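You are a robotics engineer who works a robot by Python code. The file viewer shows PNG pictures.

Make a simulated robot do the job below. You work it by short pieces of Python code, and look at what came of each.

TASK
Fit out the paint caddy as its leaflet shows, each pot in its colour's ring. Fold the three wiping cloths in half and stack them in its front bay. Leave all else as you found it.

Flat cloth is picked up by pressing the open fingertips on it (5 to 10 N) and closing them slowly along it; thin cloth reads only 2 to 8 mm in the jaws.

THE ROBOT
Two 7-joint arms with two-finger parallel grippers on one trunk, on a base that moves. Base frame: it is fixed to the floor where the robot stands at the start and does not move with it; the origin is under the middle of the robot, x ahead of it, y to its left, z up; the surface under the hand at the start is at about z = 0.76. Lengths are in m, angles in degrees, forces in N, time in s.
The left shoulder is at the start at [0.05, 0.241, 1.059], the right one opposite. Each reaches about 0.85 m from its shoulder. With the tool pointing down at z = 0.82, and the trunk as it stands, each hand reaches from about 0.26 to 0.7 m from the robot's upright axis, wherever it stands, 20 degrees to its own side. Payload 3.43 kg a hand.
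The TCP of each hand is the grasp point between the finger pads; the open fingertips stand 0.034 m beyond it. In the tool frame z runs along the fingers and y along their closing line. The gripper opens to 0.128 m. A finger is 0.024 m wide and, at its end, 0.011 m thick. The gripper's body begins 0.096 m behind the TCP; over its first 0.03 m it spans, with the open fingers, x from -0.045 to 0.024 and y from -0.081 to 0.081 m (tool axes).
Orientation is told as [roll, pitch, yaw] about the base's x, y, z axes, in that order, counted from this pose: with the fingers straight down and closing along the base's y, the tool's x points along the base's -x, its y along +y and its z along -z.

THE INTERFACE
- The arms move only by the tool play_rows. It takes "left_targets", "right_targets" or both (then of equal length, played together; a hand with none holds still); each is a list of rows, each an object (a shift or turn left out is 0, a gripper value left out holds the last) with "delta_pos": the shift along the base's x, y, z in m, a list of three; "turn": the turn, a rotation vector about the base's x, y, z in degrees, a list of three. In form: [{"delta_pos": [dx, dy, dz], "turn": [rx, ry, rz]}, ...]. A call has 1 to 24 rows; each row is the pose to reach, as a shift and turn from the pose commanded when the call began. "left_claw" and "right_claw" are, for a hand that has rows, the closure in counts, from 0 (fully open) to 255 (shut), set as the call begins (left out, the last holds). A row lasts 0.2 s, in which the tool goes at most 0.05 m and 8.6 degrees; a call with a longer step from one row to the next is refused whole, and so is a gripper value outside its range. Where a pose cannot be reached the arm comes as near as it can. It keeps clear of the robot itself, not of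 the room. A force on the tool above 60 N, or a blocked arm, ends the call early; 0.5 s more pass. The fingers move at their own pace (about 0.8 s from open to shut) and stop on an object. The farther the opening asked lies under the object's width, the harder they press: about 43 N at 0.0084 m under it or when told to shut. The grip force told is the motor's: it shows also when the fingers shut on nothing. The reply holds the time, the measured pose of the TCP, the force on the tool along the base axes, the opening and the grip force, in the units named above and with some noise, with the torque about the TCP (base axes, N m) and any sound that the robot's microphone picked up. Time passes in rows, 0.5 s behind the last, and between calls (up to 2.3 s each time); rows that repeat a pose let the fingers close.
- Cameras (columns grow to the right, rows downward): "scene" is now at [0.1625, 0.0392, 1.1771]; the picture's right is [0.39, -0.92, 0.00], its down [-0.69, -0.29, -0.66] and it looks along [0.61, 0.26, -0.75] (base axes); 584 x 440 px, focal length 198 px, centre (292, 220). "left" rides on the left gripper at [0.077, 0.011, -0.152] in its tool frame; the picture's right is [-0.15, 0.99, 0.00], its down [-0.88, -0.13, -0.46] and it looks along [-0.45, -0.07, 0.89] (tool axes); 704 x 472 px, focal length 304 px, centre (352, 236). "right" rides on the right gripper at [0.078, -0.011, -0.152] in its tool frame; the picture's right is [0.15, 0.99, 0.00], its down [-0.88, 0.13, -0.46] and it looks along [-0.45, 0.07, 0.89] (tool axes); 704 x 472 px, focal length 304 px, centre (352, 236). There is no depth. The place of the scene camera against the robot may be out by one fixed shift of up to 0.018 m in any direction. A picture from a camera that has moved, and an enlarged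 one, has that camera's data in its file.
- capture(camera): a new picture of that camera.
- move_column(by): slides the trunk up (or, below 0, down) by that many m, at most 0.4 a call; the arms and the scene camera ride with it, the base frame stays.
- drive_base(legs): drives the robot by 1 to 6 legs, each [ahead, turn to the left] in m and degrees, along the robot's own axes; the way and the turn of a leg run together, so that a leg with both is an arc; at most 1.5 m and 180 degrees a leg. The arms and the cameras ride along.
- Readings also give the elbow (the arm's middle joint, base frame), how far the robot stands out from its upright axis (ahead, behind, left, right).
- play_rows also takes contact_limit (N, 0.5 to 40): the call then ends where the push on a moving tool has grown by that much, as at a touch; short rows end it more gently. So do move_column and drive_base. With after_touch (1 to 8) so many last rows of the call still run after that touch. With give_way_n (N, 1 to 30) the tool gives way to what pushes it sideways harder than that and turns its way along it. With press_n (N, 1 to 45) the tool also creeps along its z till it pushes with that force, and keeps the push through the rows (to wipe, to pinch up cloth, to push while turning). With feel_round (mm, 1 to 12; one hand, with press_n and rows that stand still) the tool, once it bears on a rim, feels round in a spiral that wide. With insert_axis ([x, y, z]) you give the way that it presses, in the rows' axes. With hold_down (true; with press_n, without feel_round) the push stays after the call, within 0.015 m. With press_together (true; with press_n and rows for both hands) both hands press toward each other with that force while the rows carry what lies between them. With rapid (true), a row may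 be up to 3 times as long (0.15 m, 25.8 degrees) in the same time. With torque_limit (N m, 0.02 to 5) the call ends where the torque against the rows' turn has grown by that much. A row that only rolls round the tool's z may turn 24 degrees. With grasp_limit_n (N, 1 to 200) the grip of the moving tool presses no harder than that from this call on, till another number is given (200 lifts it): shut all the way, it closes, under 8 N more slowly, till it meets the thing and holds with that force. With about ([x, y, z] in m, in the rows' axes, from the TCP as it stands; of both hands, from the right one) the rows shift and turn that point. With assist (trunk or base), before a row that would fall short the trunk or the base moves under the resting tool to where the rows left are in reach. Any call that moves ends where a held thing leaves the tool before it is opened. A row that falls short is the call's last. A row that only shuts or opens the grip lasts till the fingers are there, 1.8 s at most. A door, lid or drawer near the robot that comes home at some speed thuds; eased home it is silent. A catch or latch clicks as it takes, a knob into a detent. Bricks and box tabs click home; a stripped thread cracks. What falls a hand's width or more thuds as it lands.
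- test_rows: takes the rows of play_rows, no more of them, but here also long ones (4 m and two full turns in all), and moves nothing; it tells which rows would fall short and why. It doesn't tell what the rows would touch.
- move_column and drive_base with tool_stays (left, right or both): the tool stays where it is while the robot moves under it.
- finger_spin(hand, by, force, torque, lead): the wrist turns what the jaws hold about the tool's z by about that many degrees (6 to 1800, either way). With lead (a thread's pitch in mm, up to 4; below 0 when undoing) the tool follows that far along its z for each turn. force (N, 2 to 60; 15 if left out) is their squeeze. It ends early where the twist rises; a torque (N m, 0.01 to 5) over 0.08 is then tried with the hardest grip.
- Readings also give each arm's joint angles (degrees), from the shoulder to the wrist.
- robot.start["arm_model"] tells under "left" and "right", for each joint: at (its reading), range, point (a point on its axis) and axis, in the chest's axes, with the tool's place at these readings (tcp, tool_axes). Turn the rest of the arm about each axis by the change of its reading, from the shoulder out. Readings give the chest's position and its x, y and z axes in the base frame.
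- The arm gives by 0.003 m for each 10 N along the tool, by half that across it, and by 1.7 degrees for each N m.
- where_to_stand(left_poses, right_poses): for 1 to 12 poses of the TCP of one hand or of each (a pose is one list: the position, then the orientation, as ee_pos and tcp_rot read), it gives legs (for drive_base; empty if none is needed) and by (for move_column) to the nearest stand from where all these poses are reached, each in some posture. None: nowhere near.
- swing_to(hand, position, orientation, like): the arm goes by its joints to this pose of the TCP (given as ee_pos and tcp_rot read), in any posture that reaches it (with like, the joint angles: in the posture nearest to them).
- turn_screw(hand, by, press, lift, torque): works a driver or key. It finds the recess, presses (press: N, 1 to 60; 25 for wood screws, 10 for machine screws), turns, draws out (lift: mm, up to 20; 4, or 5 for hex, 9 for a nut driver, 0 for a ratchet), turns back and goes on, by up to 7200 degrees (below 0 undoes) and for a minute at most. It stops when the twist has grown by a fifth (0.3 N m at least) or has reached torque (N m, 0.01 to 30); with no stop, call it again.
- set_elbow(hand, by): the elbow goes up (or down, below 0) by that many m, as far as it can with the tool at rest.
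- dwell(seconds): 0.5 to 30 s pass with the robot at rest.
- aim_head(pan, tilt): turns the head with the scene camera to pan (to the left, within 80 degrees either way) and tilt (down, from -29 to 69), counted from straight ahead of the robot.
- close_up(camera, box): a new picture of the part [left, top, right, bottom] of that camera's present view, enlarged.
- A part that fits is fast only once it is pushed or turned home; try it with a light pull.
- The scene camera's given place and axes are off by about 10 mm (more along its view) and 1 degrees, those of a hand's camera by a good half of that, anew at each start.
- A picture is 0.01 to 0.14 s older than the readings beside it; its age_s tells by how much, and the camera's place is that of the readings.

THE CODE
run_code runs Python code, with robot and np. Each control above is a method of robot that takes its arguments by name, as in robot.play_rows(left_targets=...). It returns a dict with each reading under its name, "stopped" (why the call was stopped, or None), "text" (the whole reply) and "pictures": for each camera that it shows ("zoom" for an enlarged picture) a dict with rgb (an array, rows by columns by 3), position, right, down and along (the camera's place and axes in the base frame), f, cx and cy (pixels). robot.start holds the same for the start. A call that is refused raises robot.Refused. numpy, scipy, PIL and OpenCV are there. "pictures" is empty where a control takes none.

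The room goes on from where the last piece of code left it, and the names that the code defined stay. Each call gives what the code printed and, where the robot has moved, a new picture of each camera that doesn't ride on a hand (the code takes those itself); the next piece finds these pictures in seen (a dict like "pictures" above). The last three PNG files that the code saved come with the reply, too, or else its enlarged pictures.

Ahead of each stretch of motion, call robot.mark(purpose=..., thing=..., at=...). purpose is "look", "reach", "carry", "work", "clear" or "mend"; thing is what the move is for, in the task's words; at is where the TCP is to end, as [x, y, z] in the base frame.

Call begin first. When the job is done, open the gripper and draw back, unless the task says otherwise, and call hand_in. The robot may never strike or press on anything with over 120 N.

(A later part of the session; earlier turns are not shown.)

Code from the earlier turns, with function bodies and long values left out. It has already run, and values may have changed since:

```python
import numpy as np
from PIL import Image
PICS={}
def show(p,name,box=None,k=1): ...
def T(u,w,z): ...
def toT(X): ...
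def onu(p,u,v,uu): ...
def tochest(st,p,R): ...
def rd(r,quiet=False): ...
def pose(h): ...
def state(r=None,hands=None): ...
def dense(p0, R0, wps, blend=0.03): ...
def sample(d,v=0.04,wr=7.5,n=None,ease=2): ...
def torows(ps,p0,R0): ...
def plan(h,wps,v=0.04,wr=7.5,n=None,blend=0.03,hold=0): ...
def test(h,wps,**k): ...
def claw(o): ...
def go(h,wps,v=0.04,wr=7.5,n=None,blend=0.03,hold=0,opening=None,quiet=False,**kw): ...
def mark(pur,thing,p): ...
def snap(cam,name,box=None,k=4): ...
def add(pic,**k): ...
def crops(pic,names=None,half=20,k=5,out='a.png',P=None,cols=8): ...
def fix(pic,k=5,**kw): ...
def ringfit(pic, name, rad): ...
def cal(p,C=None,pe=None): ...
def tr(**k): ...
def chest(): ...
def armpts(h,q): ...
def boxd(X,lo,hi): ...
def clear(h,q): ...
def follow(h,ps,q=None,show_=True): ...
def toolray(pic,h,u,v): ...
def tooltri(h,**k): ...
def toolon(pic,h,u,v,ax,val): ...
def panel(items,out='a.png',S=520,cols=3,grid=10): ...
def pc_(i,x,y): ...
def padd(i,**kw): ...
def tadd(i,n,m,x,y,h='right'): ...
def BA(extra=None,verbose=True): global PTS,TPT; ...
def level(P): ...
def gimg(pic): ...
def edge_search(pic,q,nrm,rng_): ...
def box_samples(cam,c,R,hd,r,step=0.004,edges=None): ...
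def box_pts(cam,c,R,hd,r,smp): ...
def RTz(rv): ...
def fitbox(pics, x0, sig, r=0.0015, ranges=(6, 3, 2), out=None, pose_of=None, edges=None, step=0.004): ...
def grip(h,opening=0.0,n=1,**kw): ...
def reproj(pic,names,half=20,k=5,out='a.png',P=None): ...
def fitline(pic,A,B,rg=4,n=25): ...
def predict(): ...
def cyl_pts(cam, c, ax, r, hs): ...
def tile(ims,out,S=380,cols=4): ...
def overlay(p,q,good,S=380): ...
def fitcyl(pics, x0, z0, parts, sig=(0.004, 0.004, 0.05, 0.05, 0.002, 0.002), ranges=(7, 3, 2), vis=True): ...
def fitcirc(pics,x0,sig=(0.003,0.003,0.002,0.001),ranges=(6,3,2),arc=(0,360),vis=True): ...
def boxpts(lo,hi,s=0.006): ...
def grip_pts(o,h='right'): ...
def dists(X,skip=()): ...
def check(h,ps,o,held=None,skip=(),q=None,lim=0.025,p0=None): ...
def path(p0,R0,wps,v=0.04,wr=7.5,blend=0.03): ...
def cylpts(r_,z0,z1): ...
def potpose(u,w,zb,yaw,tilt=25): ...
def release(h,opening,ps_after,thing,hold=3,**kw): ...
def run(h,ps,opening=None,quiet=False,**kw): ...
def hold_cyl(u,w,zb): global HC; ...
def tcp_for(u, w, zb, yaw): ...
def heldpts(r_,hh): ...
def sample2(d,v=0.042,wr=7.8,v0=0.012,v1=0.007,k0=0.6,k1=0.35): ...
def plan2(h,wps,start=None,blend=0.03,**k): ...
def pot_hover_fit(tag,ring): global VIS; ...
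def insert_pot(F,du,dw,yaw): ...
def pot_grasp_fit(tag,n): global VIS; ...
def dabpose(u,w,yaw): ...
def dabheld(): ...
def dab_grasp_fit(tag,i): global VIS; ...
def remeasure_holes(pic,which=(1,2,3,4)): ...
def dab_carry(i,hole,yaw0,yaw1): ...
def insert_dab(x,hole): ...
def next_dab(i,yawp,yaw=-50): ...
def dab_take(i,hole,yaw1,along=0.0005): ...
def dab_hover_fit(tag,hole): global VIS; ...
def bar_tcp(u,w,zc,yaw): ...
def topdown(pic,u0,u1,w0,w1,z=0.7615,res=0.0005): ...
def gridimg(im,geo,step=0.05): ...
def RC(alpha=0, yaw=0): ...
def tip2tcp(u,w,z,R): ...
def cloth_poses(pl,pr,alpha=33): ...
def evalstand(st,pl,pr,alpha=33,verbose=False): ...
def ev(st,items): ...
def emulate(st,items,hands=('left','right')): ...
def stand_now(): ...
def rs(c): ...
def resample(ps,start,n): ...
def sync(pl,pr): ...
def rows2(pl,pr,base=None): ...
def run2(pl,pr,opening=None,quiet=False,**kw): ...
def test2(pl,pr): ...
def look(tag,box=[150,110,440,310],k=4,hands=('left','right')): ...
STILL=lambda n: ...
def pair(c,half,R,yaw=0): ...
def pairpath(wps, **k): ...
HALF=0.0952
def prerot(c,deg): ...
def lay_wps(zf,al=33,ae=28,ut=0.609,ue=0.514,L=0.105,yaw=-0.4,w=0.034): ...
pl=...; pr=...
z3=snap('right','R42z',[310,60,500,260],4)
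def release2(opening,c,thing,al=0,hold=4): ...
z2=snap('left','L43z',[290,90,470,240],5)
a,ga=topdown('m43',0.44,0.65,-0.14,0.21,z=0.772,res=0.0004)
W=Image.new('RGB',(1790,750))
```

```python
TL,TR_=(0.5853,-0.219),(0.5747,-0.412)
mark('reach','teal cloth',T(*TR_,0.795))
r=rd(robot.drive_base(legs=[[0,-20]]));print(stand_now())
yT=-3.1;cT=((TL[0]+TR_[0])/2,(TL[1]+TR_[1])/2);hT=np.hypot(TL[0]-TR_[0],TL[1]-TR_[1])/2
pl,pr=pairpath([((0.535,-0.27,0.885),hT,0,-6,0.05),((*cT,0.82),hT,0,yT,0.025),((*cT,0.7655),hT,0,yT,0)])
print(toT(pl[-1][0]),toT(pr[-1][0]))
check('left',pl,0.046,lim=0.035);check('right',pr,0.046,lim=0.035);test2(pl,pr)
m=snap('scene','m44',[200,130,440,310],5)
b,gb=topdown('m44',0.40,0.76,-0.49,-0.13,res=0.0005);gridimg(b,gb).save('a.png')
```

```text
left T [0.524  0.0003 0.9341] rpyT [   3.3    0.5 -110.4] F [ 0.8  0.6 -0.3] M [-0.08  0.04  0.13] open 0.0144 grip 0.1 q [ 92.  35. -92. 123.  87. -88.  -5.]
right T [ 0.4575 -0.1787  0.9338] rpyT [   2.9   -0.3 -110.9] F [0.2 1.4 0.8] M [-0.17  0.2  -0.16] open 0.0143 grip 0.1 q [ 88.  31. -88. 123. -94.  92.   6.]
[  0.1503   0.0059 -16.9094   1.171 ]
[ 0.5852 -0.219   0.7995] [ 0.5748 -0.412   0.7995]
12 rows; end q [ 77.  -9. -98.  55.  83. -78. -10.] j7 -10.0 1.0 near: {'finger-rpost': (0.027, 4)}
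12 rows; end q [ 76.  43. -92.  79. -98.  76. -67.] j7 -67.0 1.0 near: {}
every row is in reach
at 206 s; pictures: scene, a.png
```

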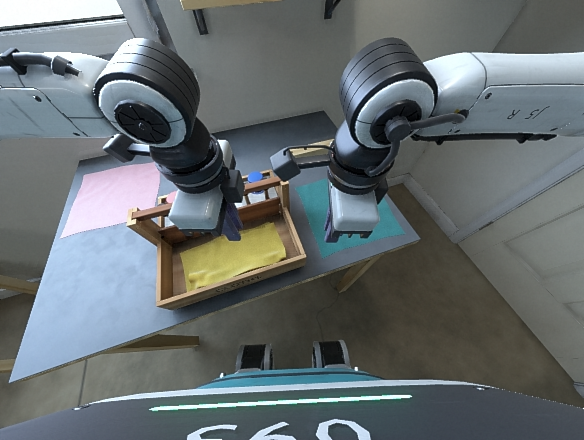

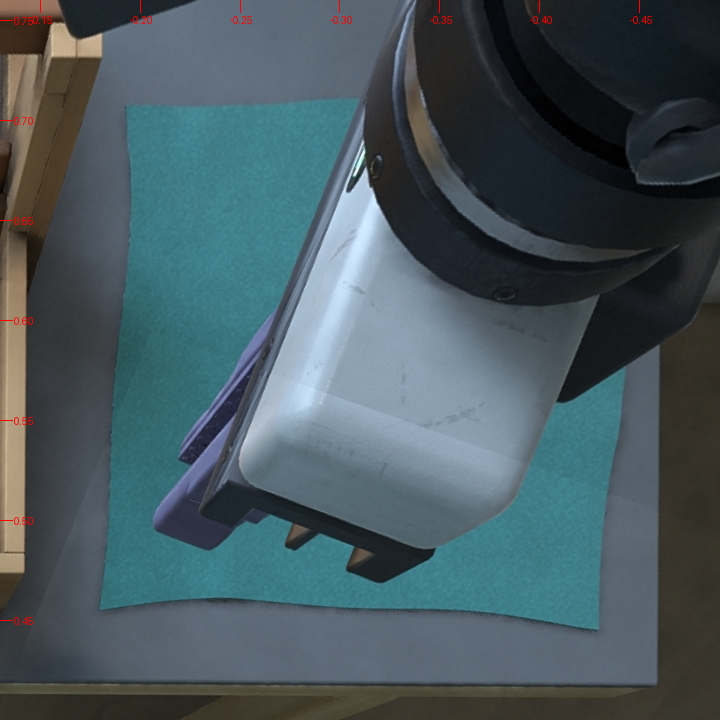

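```python
r=run2(pl,pr,opening=0.046,quiet=True)
if not r.get('stopped'):
    mark('work','teal cloth',T(*TR_,0.794))
    r=rd(robot.play_rows(left_targets=STILL(6),right_targets=STILL(6),press_n=7.5))
look('45',box=[220,130,450,310])
```

```text
left T [ 0.5851 -0.2186  0.7956] rpyT [  0.1   0.2 -92.9] F [2.3 0.8 6.3] M [0.39 0.28 0.26] open 0.0464 grip 0.1 q [ 77. -10. -98.  54.  83. -78. -10.]
right T [ 0.5745 -0.4122  0.7954] rpyT [  0.1  -0.1 -93. ] F [-0.7  0.6  9.4] M [-0.21  0.38  0.09] open 0.0464 grip 0.7 q [ 74.  42. -91.  78. -99.  76. -67.]
  >> left joints allow a turn about the tool's z of: [160.0, -180.0] | right joints allow a turn about the tool's z of: [240.0, -100.0]
at 210 s; pictures: scene, b.png, a.png
```

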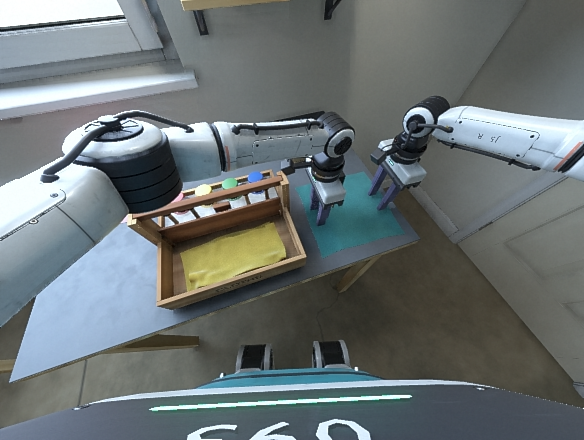

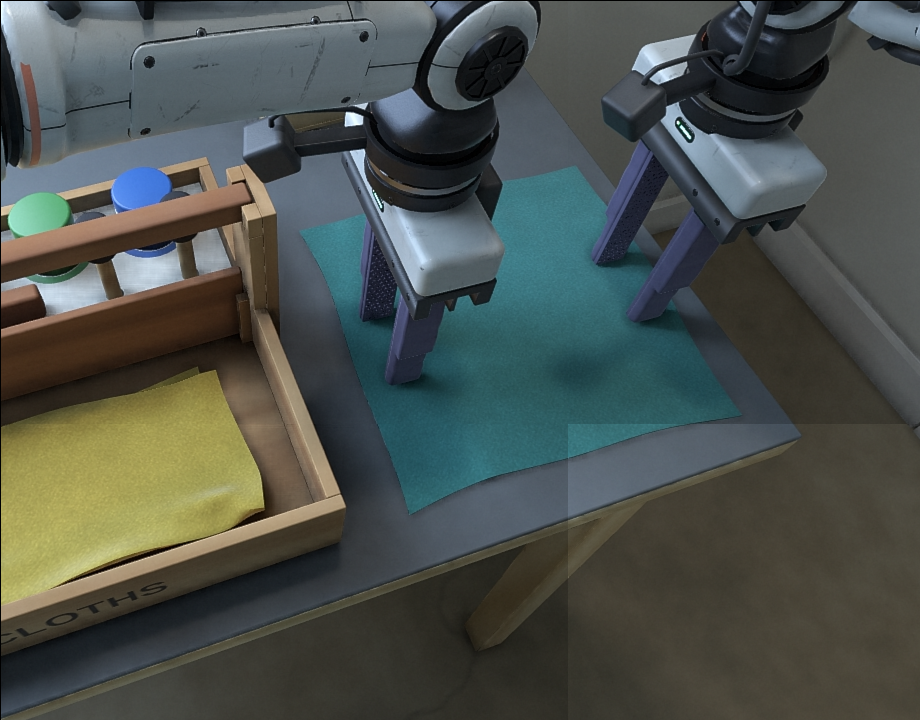

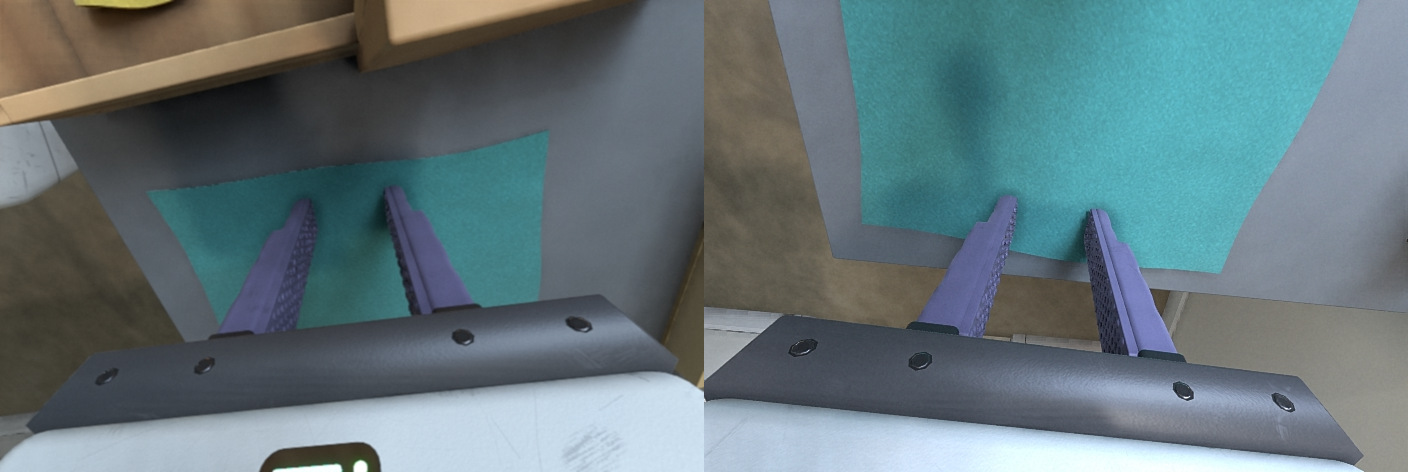

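```python
r=rd(robot.play_rows(left_targets=STILL(5),right_targets=STILL(5),press_n=7.5,left_claw=255,right_claw=255,grasp_limit_n=7.5))
look('46',box=[220,130,450,310])
```

```text
left T [ 0.5851 -0.2195  0.7956] rpyT [  0.   -0.1 -93.4] F [2.4 0.6 8.7] M [0.21 0.32 0.18] open 0.0025 grip 9.3 q [ 76. -10. -98.  54.  82. -78. -11.]
right T [ 0.5752 -0.4115  0.7955] rpyT [  0.    0.2 -92.9] F [0.9 1.3 6.6] M [0.15 0.32 0.05] open 0.0047 grip 3.6 q [ 74.  42. -91.  78. -99.  76. -68.]
  >> left joints allow a turn about the tool's z of: [160.0, -180.0] | right joints allow a turn about the tool's z of: [240.0, -100.0]
at 216 s; pictures: scene, b.png, a.png
```

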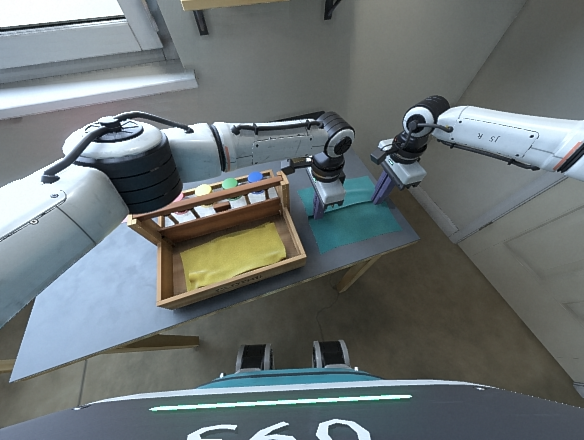

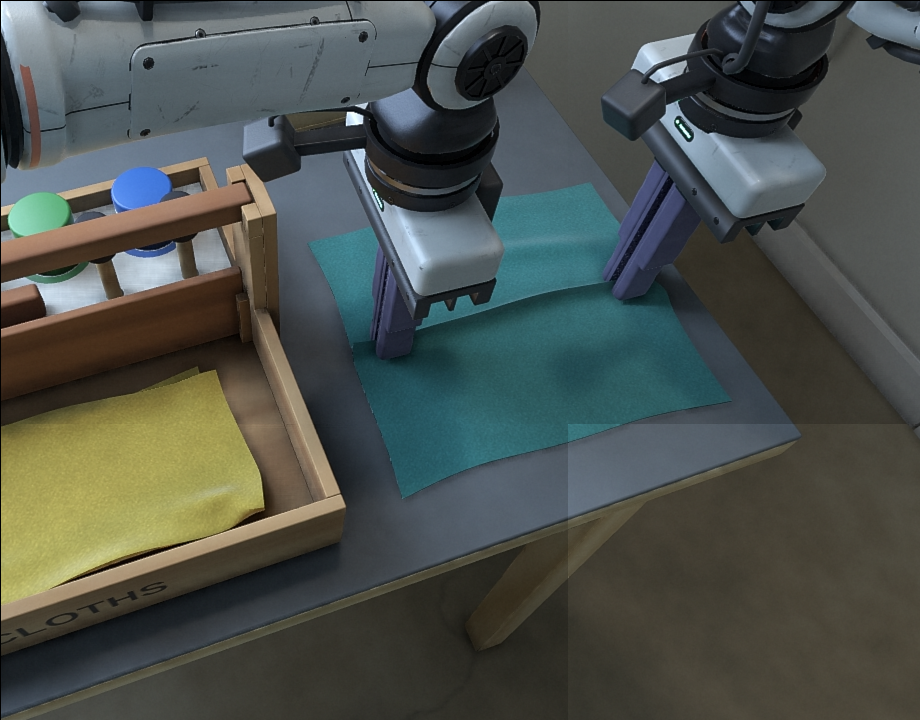

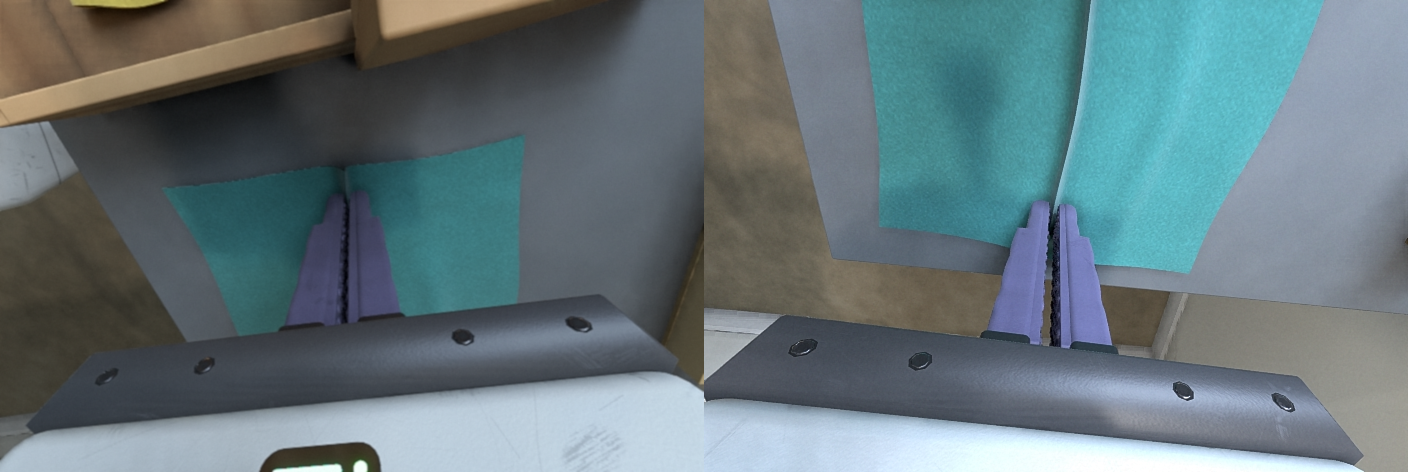

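```python
import inspect
print(state())
```

```text
left T [ 0.5851 -0.2195  0.7956] rpyT [  0.   -0.1 -93.4] F [2.4 0.6 8.7] M [0.21 0.32 0.18] open 0.0025 grip 9.3 q [ 76. -10. -98.  54.  82. -78. -11.]
right T [ 0.5752 -0.4115  0.7955] rpyT [  0.    0.2 -92.9] F [0.9 1.3 6.6] M [0.15 0.32 0.05] open 0.0047 grip 3.6 q [ 74.  42. -91.  78. -99.  76. -68.]
None
at 216 s; pictures: none, as the robot has not moved
```

```python
HALF=0.0952
pl,pr=pairpath([((0.580,-0.3155,0.87),HALF,0,-3.1,0.04),((0.57,-0.3155,0.95),HALF,0,-3.1,0)],v=0.022,v0=0.005,k0=0.4,v1=0.008)
mark('work','teal cloth',pr[-1][0])
r=run2([pose('left')]*3+pl,[pose('right')]*3+pr,opening=0.0,grasp_limit_n=20)
look('47',box=[150,110,440,330],k=4)
```

```text
left T [ 0.5755 -0.22    0.9801] rpyT [ -0.2   0.3 -92.9] F [ 0.2 -0.9 -0.3] M [0.07 0.04 0.04] open 0.0023 grip 20.6 q [ 94.  -7. -86.  63.  92. -95.  -6.]
right T [ 0.5637 -0.4113  0.9801] rpyT [  0.1  -0.2 -93.3] F [-0.7  1.4  0.3] M [-0.01  0.    0.1 ] open 0.0023 grip 20.8 q [ 91.  47. -83.  87. -90.  98. -64.]
  >> left joints allow a turn about the tool's z of: [160.0, -180.0] | right joints allow a turn about the tool's z of: [230.0, -100.0]
at 220 s; pictures: scene, b.png, a.png
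```

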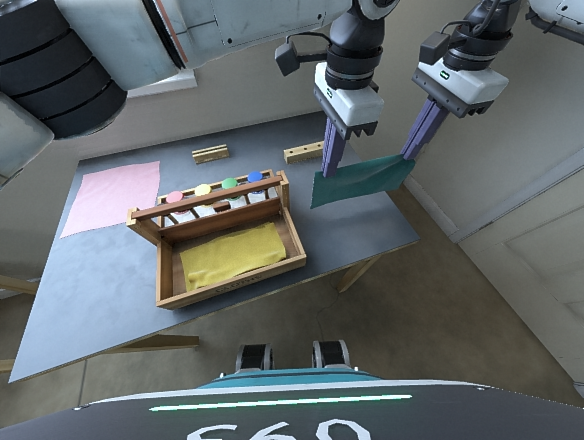

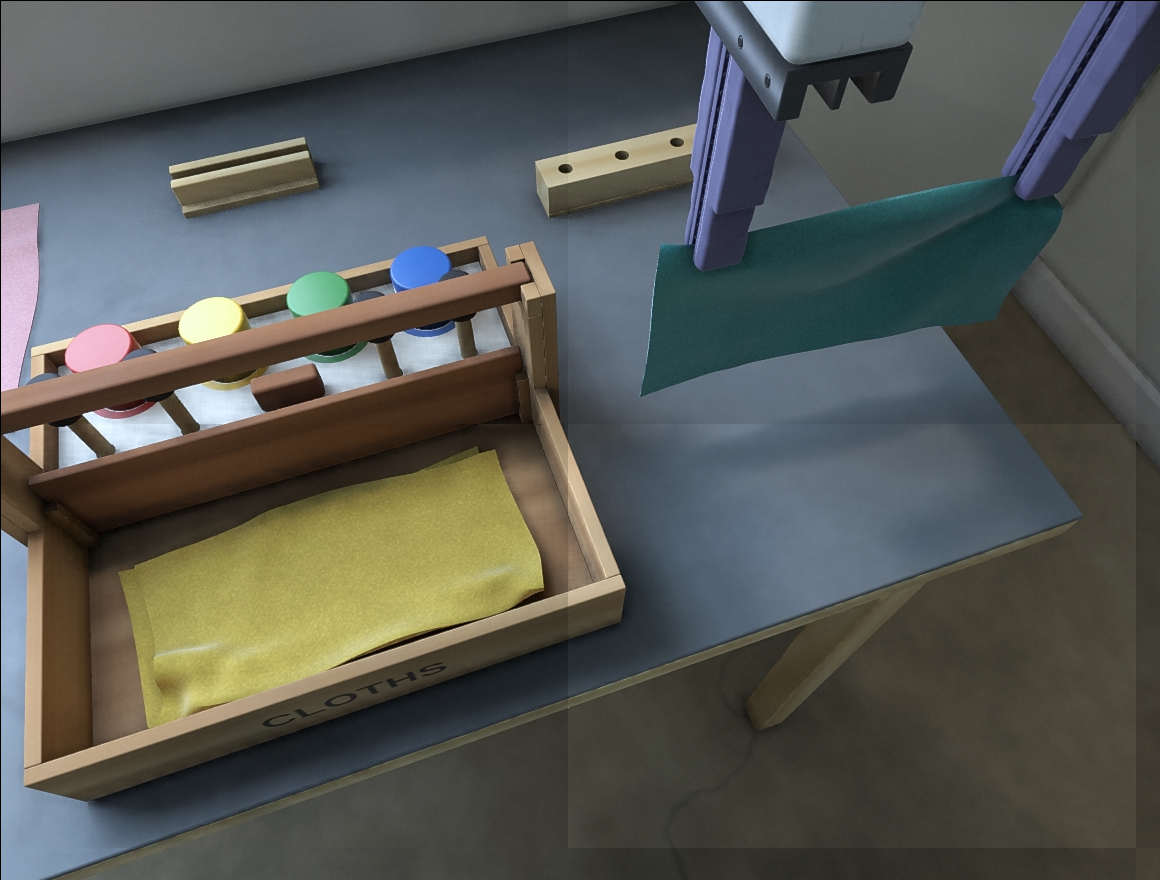

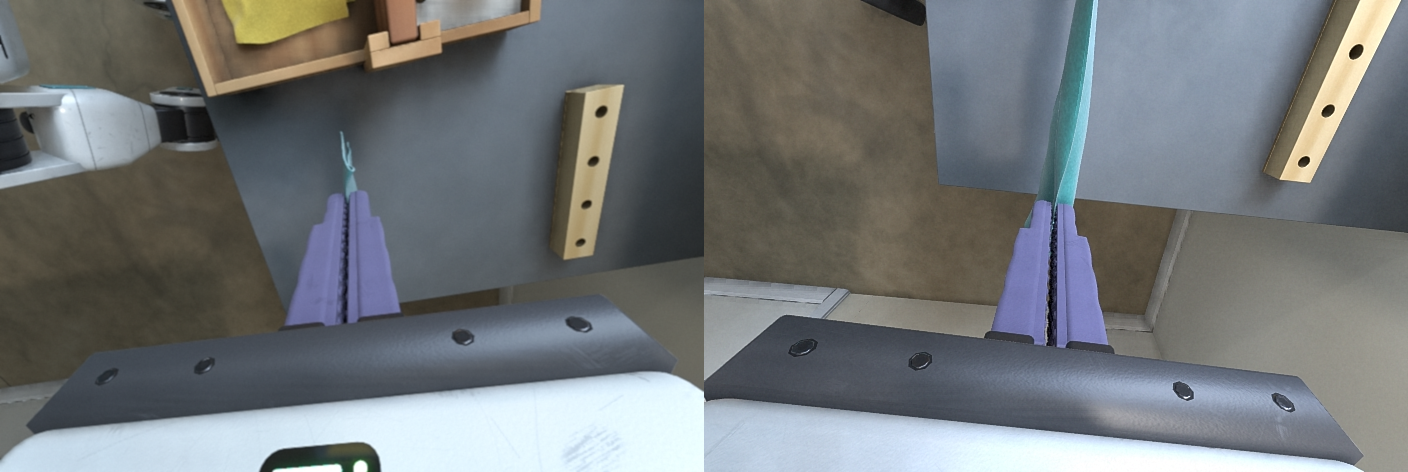

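```python
p=snap('scene','t47',[300,135,430,225],6);show(p,'b.png')
p=snap('left','tl47',[290,100,410,220],6);show(p,'a.png')
s=stand_now();print(s)
dturn=s[2]-3
c=prerot((0.56,0.034,0.948),dturn);print(c,dturn)
pl,pr=pairpath([(c,HALF,14,dturn,0)],v=0.03,v0=0.008,v1=0.01)
print(len(pl));test2(pl,pr)
check('left',pl,0.003);check('right',pr,0.003)
for (a,Ra),(b,Rb) in list(zip(pl,pr))[::2]:
    print(toT(a+0.034*Ra[:,2]).round(3),toT(b+0.034*Rb[:,2]).round(3))
```

```text
[  0.1503   0.0059 -16.9266   1.1704]
(np.float64(0.5450481927655058), np.float64(-0.10731468238866884), 0.948) -19.9266
10
every row is in reach
10 rows; end q [ 95.  35. -87. 122.  82. -91.  -7.] j7 -7.0 -2.0 near: {}
10 rows; end q [ 92.  31. -84. 122. -99.  96.   3.] j7 -61.0 3.0 near: {}
[ 0.576 -0.21   0.946] [ 0.561 -0.401  0.946]
[ 0.576 -0.167  0.946] [ 0.551 -0.357  0.947]
[ 0.577 -0.114  0.946] [ 0.537 -0.301  0.948]
[ 0.577 -0.062  0.947] [ 0.524 -0.245  0.948]
[ 0.577 -0.028  0.948] [ 0.515 -0.208  0.948]
at 220 s; pictures: scene, b.png, a.png
```

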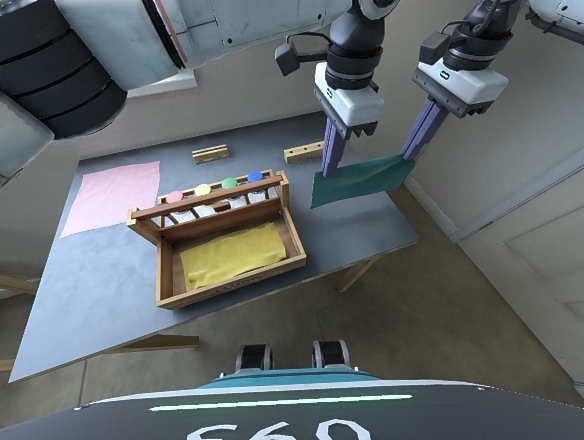

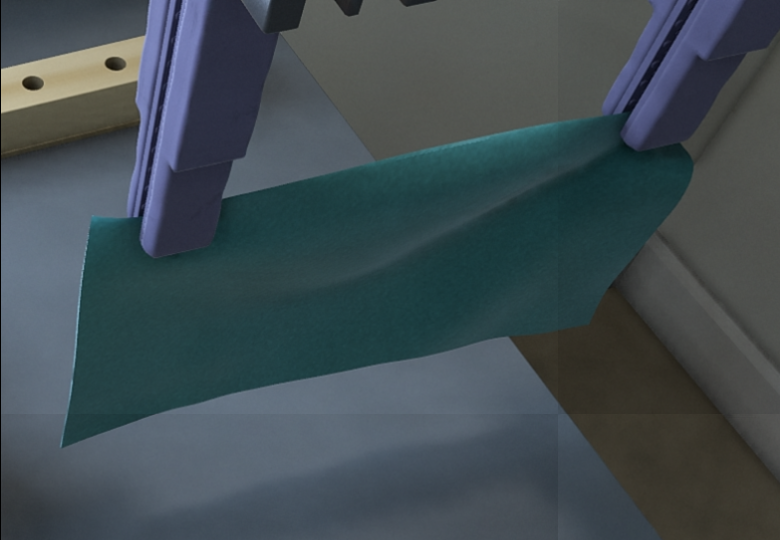

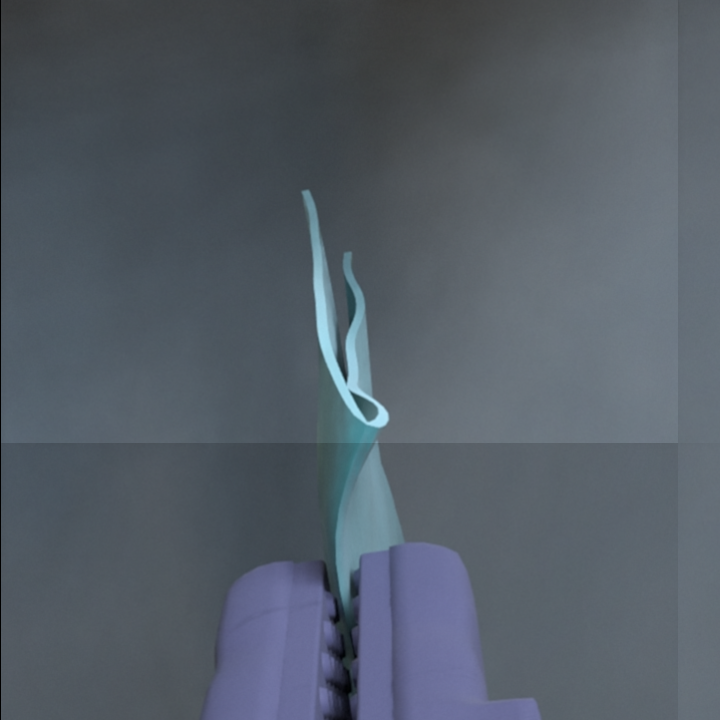

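```python
print(tr(t47=(63,446),tl47=(306,190)))
print(tr(t47=(92,215),tl47=(380,422)))
for px,u in [((63,446),0.572),((592,322),0.560),((693,165),0.562),((92,215),0.577),((330,375),0.566)]:
    print(px,onu(cal(PICS['t47']),*px,u))
```

```text
(array([ 0.5718, -0.1869,  0.8251]), [[-2.8, 0.4], [-0.5, 8.1]])
(array([ 0.583 , -0.1933,  0.9513]), [[-1.7, 0.5], [-0.1, 6.1]])
(63, 446) [ 0.602  -0.0171  0.8245]
(592, 322) [ 0.6673 -0.2784  0.8151]
(693, 165) [ 0.6688 -0.2764  0.9119]
(92, 215) [ 0.6074 -0.0179  0.958 ]
(330, 375) [ 0.6327 -0.1412  0.8275]
at 220 s; pictures: none, as the robot has not moved
```

```python
for px,u in [((63,446),0.572),((592,322),0.560),((693,165),0.562),((92,215),0.577),((330,375),0.566)]:
    print(px,toT(onu(cal(PICS['t47']),*px,u)).round(4))
print([k for k in PICS][-16:])
p=snap('right','tr47',[280,0,440,250],4);show(p,'a.png')
```

```text
(63, 446) [ 0.572  -0.1884  0.8245]
(592, 322) [ 0.56   -0.4574  0.8151]
(693, 165) [ 0.562  -0.4559  0.9119]
(92, 215) [ 0.577  -0.1907  0.958 ]
(330, 375) [ 0.566  -0.3161  0.8275]
['m43', 'L43', 'R43', 'L43z', 'm44', 'm45', 'L45', 'R45', 'm46', 'L46', 'R46', 'm47', 'L47', 'R47', 't47', 'tl47']
at 220 s; pictures: a.png
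```

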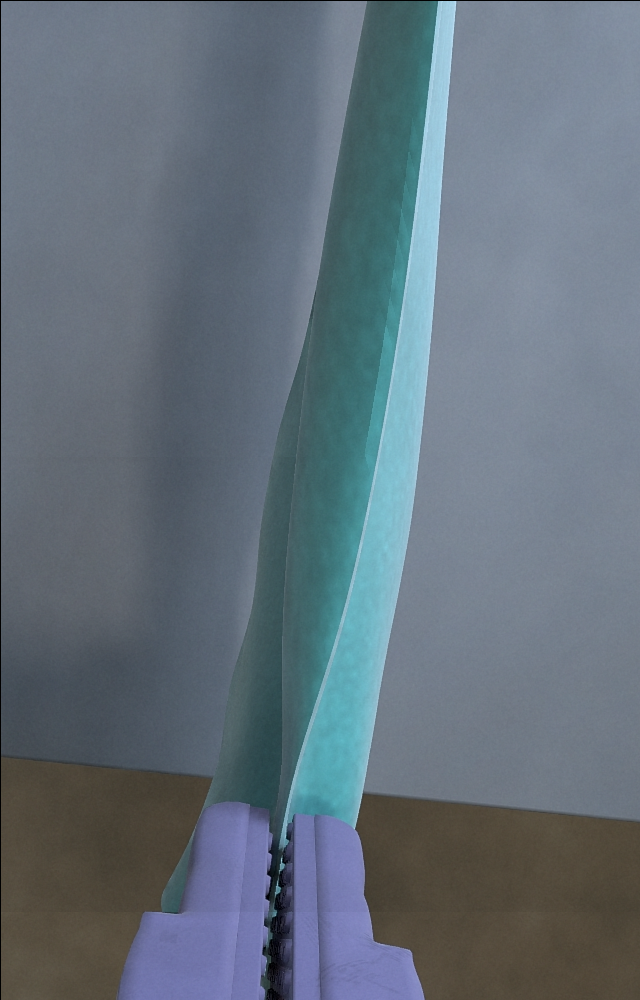

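```python
ims=[]
for n in ('m44','m45','m46'):
    im,g=topdown(n,0.42,0.75,-0.49,-0.15,res=0.0006);ims.append(gridimg(im,g))
W=Image.new('RGB',(sum(i.size[0] for i in ims),ims[0].size[1]));x=0
for i in ims: W.paste(i,(x,0));x+=i.size[0]
W.save('b.png')
ims=[]
for n in ('L45','L46','R45','R46'):
    im,g=topdown(n,0.42,0.75,-0.49,-0.15,res=0.0007);ims.append(gridimg(im,g))
W=Image.new('RGB',(2*ims[0].size[0],2*ims[0].size[1]))
for k,i in enumerate(ims): W.paste(i,((k%2)*i.size[0],(k//2)*i.size[1]))
W.save('a.png')
```

```text
at 220 s; pictures: b.png, a.png
```

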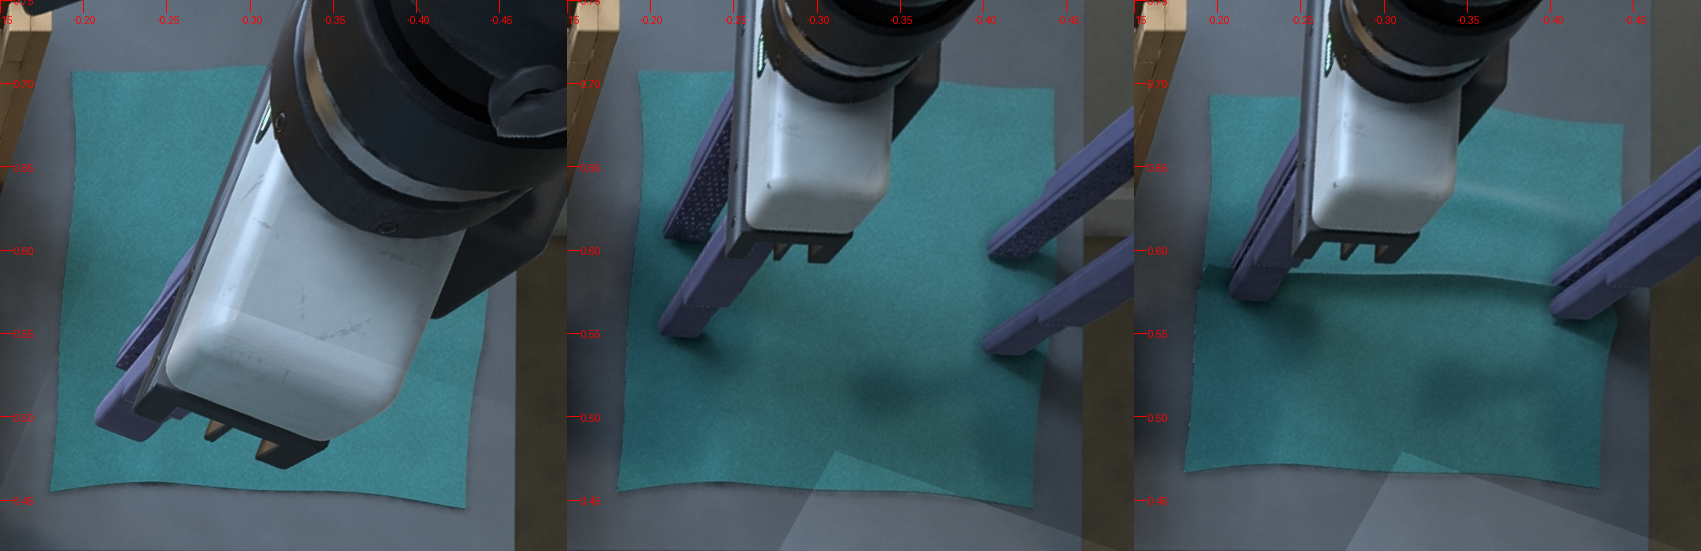

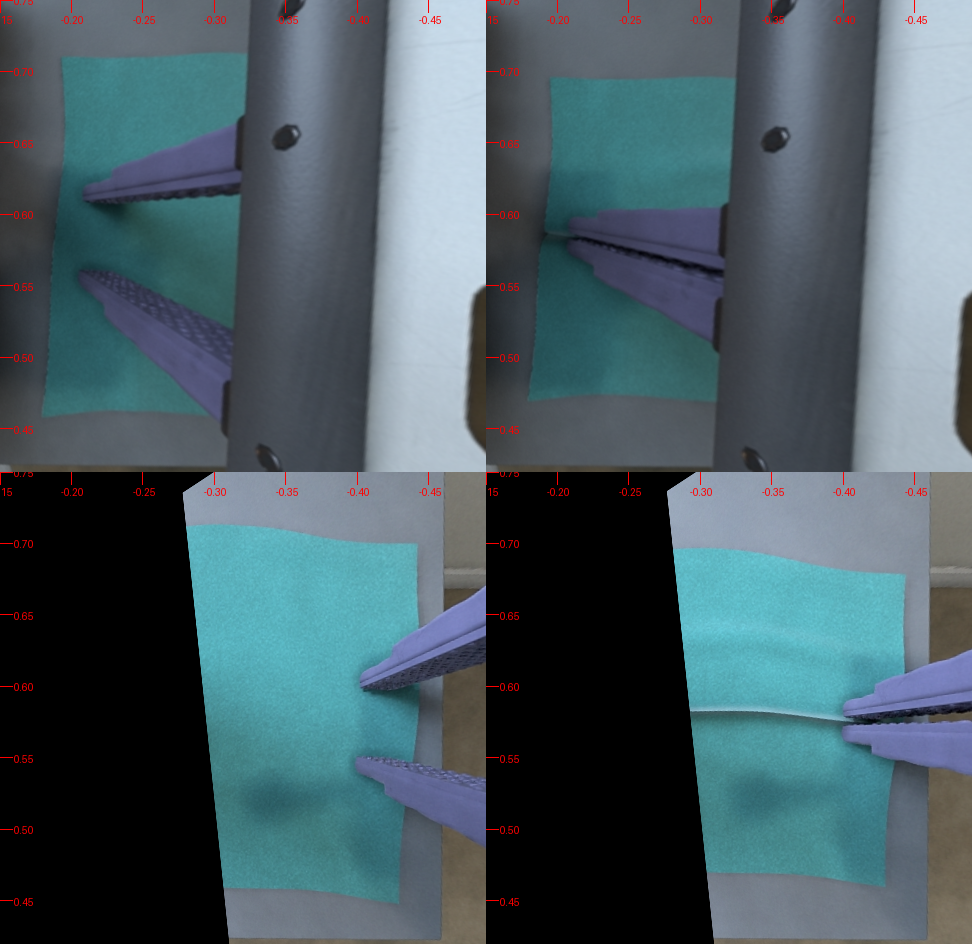

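```python
c=prerot((0.56,0.034,0.960),dturn)
pl,pr=pairpath([((0.566,-0.27,0.962),HALF,3,-6,0.03),(c,HALF,14,dturn,0)],v=0.028,v0=0.008,v1=0.01)
test2(pl,pr)
mark('carry','teal cloth',T(0.555,0.034-HALF,0.993))
r=run2(pl,pr)
if not r.get('stopped'):
    r=rd(robot.drive_base(legs=[[0,float(-dturn)]]))
print(stand_now())
look('48',box=[170,130,430,330],k=4)
```

```text
every row is in reach
left T [ 0.5692 -0.0151  0.9925] rpyT [  13.8    0.1 -109.8] F [-0.1  0.3  0. ] M [-0.1  -0.1   0.12] open 0.0023 grip 20.3 q [ 96.  35. -87. 121.  84. -92.  -7.]
right T [ 0.5056 -0.1943  0.993 ] rpyT [  14.     0.  -109.8] F [0.1 0.7 0.2] M [-0.05  0.18  0.07] open 0.0023 grip 21.4 q [ 94.  31. -84. 121. -97.  96.   2.]
  >> left joints allow a turn about the tool's z of: [160.0, -180.0] | right joints allow a turn about the tool's z of: [170.0, -170.0]
left T [0.5507 0.1291 0.9925] rpyT [ 14.3  -0.3 -89.9] F [-0.7  0.8 -0.7] M [-0.02 -0.19  0.06] open 0.0023 grip 20.7 q [ 96.  35. -86. 122.  84. -91.  -6.]
right T [ 0.5528 -0.0603  0.9929] rpyT [ 14.    0.1 -89.8] F [ 0.7 -0.8  0.5] M [0.1  0.39 0.09] open 0.0023 grip 20.9 q [ 94.  31. -84. 121. -97.  96.   2.]
[0.1504 0.006  3.0527 1.1713]
at 225 s; pictures: scene, b.png, a.png
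```

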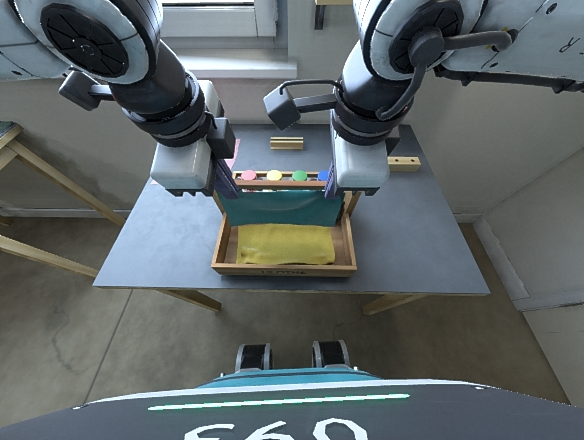

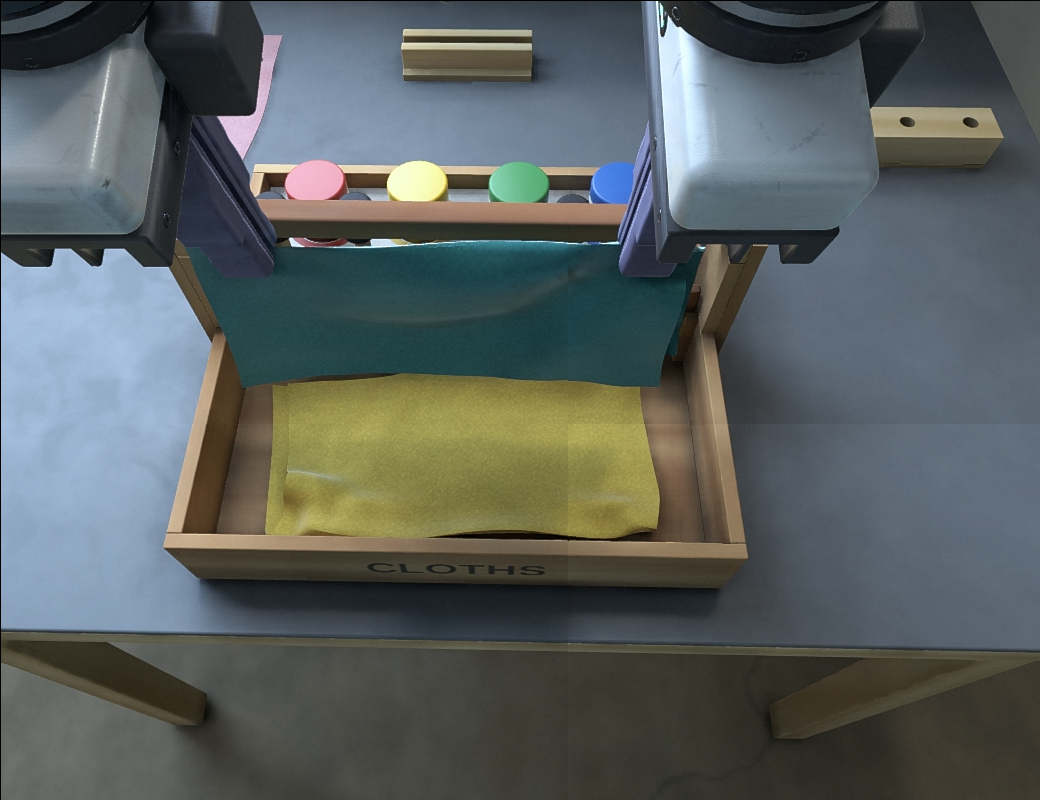

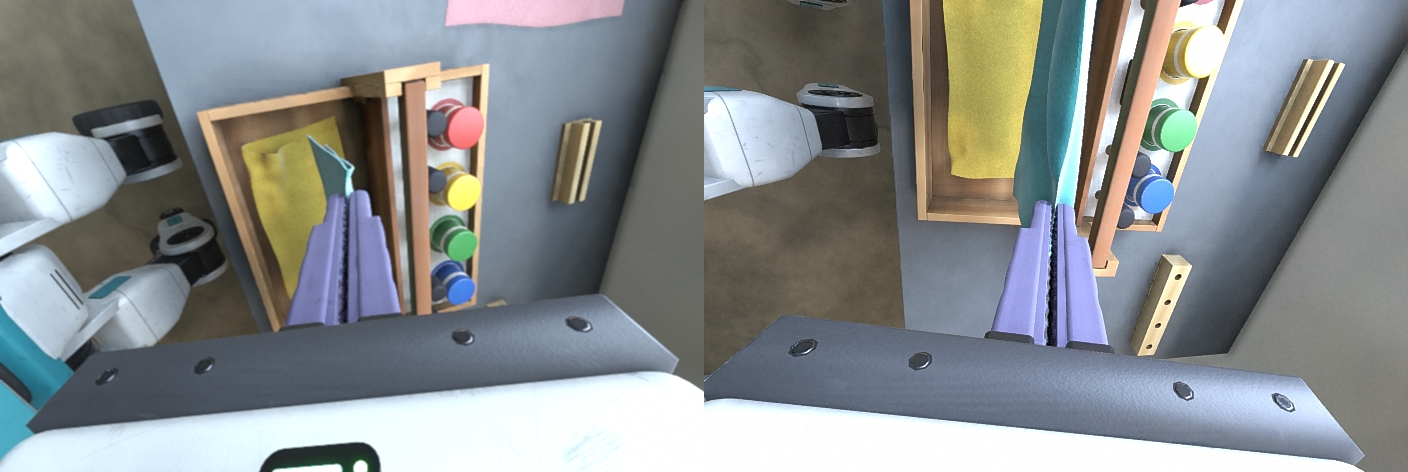

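```python
print(tr(m48=(243,386),L48=(307,135)))
for px,u in [((243,386),0.561),((659,386),0.562),((674,356),0.567),((450,377),0.562),((703,248),0.565),((186,248),0.562)]:
    print(px,toT(onu(cal(PICS['m48']),*px,u)).round(4))
zf=0.773
a,b=lay_wps(zf,ut=0.604,L=0.118,w=0.036)
fin=[((0.503,0.036,zf+0.020),HALF,18,-0.4,0.005),((0.494,0.036,zf+0.012),HALF,7,-0.4,0)]
b[-1]=b[-1][:4]+(0.005,)
print(a+b+fin)
pl,pr=pairpath(a+b+fin,v=0.0105,wr=4,v0=0.008,v1=0.005)
test2(pl,pr);check('left',pl,0.003,lim=0.012);check('right',pr,0.003,lim=0.012)
for (x,Ra) in pl: print(toT(x+0.034*Ra[:,2]).round(3), round(np.degrees(np.arccos(-Ra[2,2])),1))
```

```text
(array([0.5516, 0.1643, 0.8388]), [[0.6, -0.5], [-0.4, -0.3]])
(243, 386) [0.561  0.171  0.8215]
(659, 386) [ 0.562  -0.0916  0.8243]
(674, 356) [ 0.567  -0.0962  0.8522]
(450, 377) [0.562  0.0391 0.8334]
(703, 248) [ 0.565  -0.0899  0.9558]
(186, 248) [0.562  0.1622 0.957 ]
[((0.585, 0.036, 0.921), 0.0952, 29, -0.4, 0.015), ((0.601, 0.036, 0.903), 0.0952, 33, -0.4, 0.006), ((0.604, 0.036, 0.888), 0.0952, 33, -0.4, 0.006), ((0.592, 0.036, 0.871), 0.0952, 33, -0.4, 0.01), ((0.526, 0.036, 0.804), 0.0952, 29, -0.4, 0.01), ((0.514, 0.036, 0.798), 0.0952, 28, -0.4, 0.005), ((0.503, 0.036, 0.793), 0.0952, 18, -0.4, 0.005), ((0.494, 0.036, 0.785), 0.0952, 7, -0.4, 0)]
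every row is in reach
26 rows; end q [  78.   35. -103.  124.   64.  -79.   -0.] j7 -5.0 15.0 near: {'finger-handle': (0.005, 7), 'finger-front': (0.01, 25)}
26 rows; end q [  76.   30. -101.  123. -117.   84.   11.] j7 4.0 26.0 near: {'finger-handle': (0.006, 7), 'finger-front': (0.009, 25)}
[0.565 0.13  0.951] 17.3
[0.571 0.13  0.942] 20.7
[0.577 0.13  0.933] 24.1
[0.583 0.131 0.925] 27.3
[0.59  0.131 0.917] 29.8
[0.597 0.131 0.909] 31.7
[0.602 0.131 0.9  ] 32.9
[0.604 0.131 0.89 ] 33.0
[0.6   0.131 0.881] 33.0
[0.593 0.131 0.872] 32.9
[0.586 0.131 0.865] 32.6
[0.579 0.131 0.857] 32.2
[0.572 0.131 0.85 ] 31.7
[0.564 0.131 0.842] 31.3
[0.557 0.131 0.835] 30.8
[0.549 0.131 0.827] 30.4
[0.542 0.131 0.82 ] 29.9
[0.535 0.131 0.812] 29.5
[0.527 0.131 0.805] 29.0
[0.517 0.131 0.799] 28.0
[0.511 0.131 0.796] 24.1
[0.506 0.131 0.794] 20.2
[0.502 0.131 0.791] 16.3
[0.499 0.131 0.789] 12.4
[0.497 0.131 0.787] 9.2
[0.495 0.131 0.785] 7.0
at 225 s; pictures: scene
```

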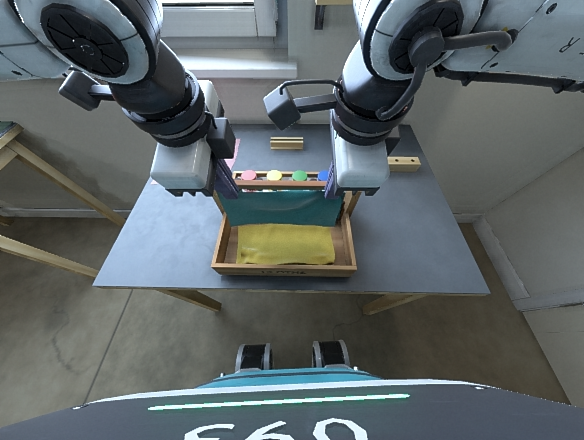

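```python
a,b=lay_wps(zf,ut=0.605,L=0.119,w=0.034)
fin=[((0.503,0.034,zf+0.021),HALF,18,-0.4,0.005),((0.493,0.034,zf+0.014),HALF,7,-0.4,0)]
b[-1]=b[-1][:4]+(0.005,)
pl,pr=pairpath(a+b+fin,v=0.0116,wr=4.5,v0=0.008,v1=0.005)
print(len(pl))
mark('carry','teal cloth',pr[-1][0])
r=run2(pl,pr)
look('49',box=[190,160,390,310],k=5)
```

```text
24
left T [0.4897 0.1291 0.8209] rpyT [  7.    0.  -90.4] F [ 0.6  0.2 -1.7] M [-0.05 -0.06  0.17] open 0.0023 grip 21.3 q [  79.   35. -103.  124.   64.  -80.    0.]
right T [ 0.4887 -0.0608  0.8209] rpyT [  7.    0.3 -90.3] F [ 1.  -0.3  1.8] M [0.06 0.38 0.01] open 0.0023 grip 20.7 q [  76.   30. -100.  124. -117.   84.   10.]
  >> left joints allow a turn about the tool's z of: [180.0, -200.0] | right joints allow a turn about the tool's z of: [180.0, -190.0]
at 230 s; pictures: scene, b.png, a.png
```

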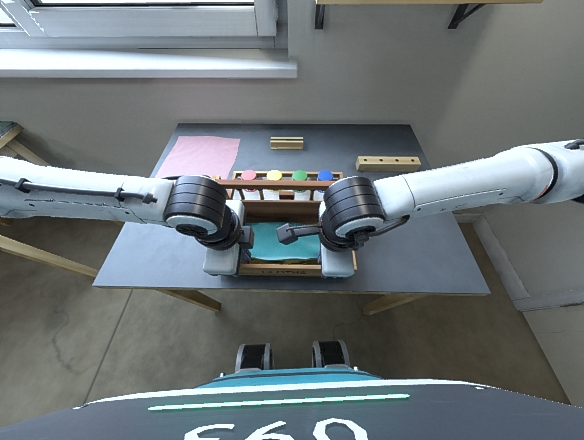

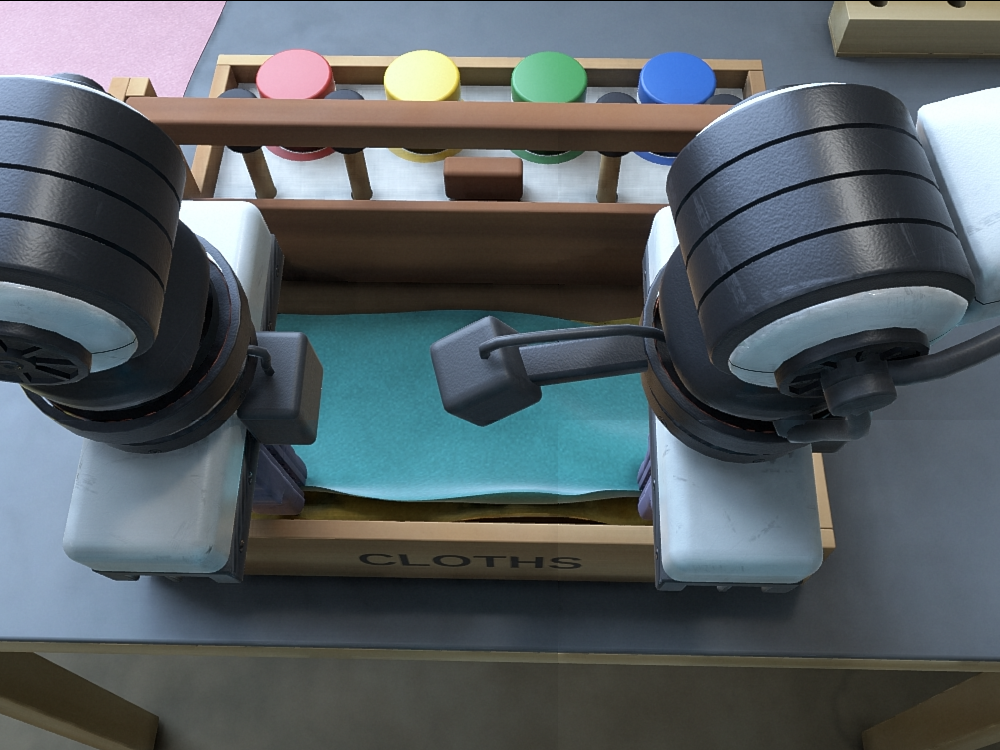

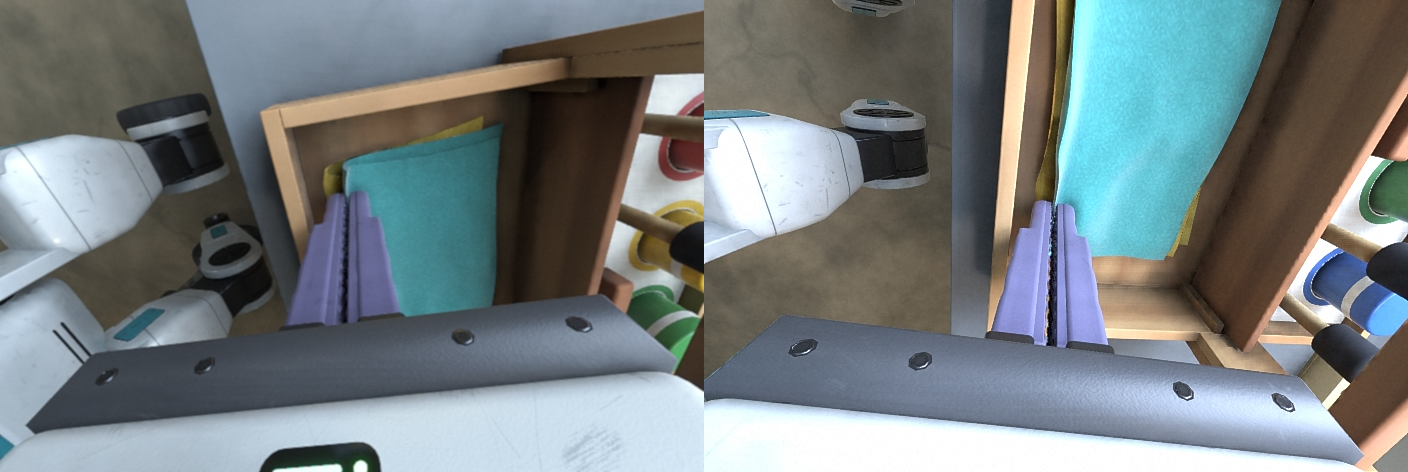

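```python
r=release2(0.014,(0.505,0.034,0.90),'teal cloth',al=3)
look('50',box=[190,160,390,310],k=5)
```

```text
left T [0.5037 0.1293 0.9338] rpyT [  3.1   0.  -90.4] F [ 0.3  0.2 -1.5] M [-0.06  0.02  0.16] open 0.0143 grip 0.0 q [ 90.  35. -90. 123.  87. -90.  -6.]
right T [ 0.502  -0.0614  0.9348] rpyT [  3.2  -0.3 -90.2] F [-0.1  0.7  1.3] M [-0.15  0.16  0.11] open 0.0143 grip 0.0 q [ 87.  31. -87. 123. -94.  93.   5.]
  >> left joints allow a turn about the tool's z of: [160.0, -180.0] | right joints allow a turn about the tool's z of: [170.0, -170.0]
at 237 s; pictures: scene, b.png, a.png
```

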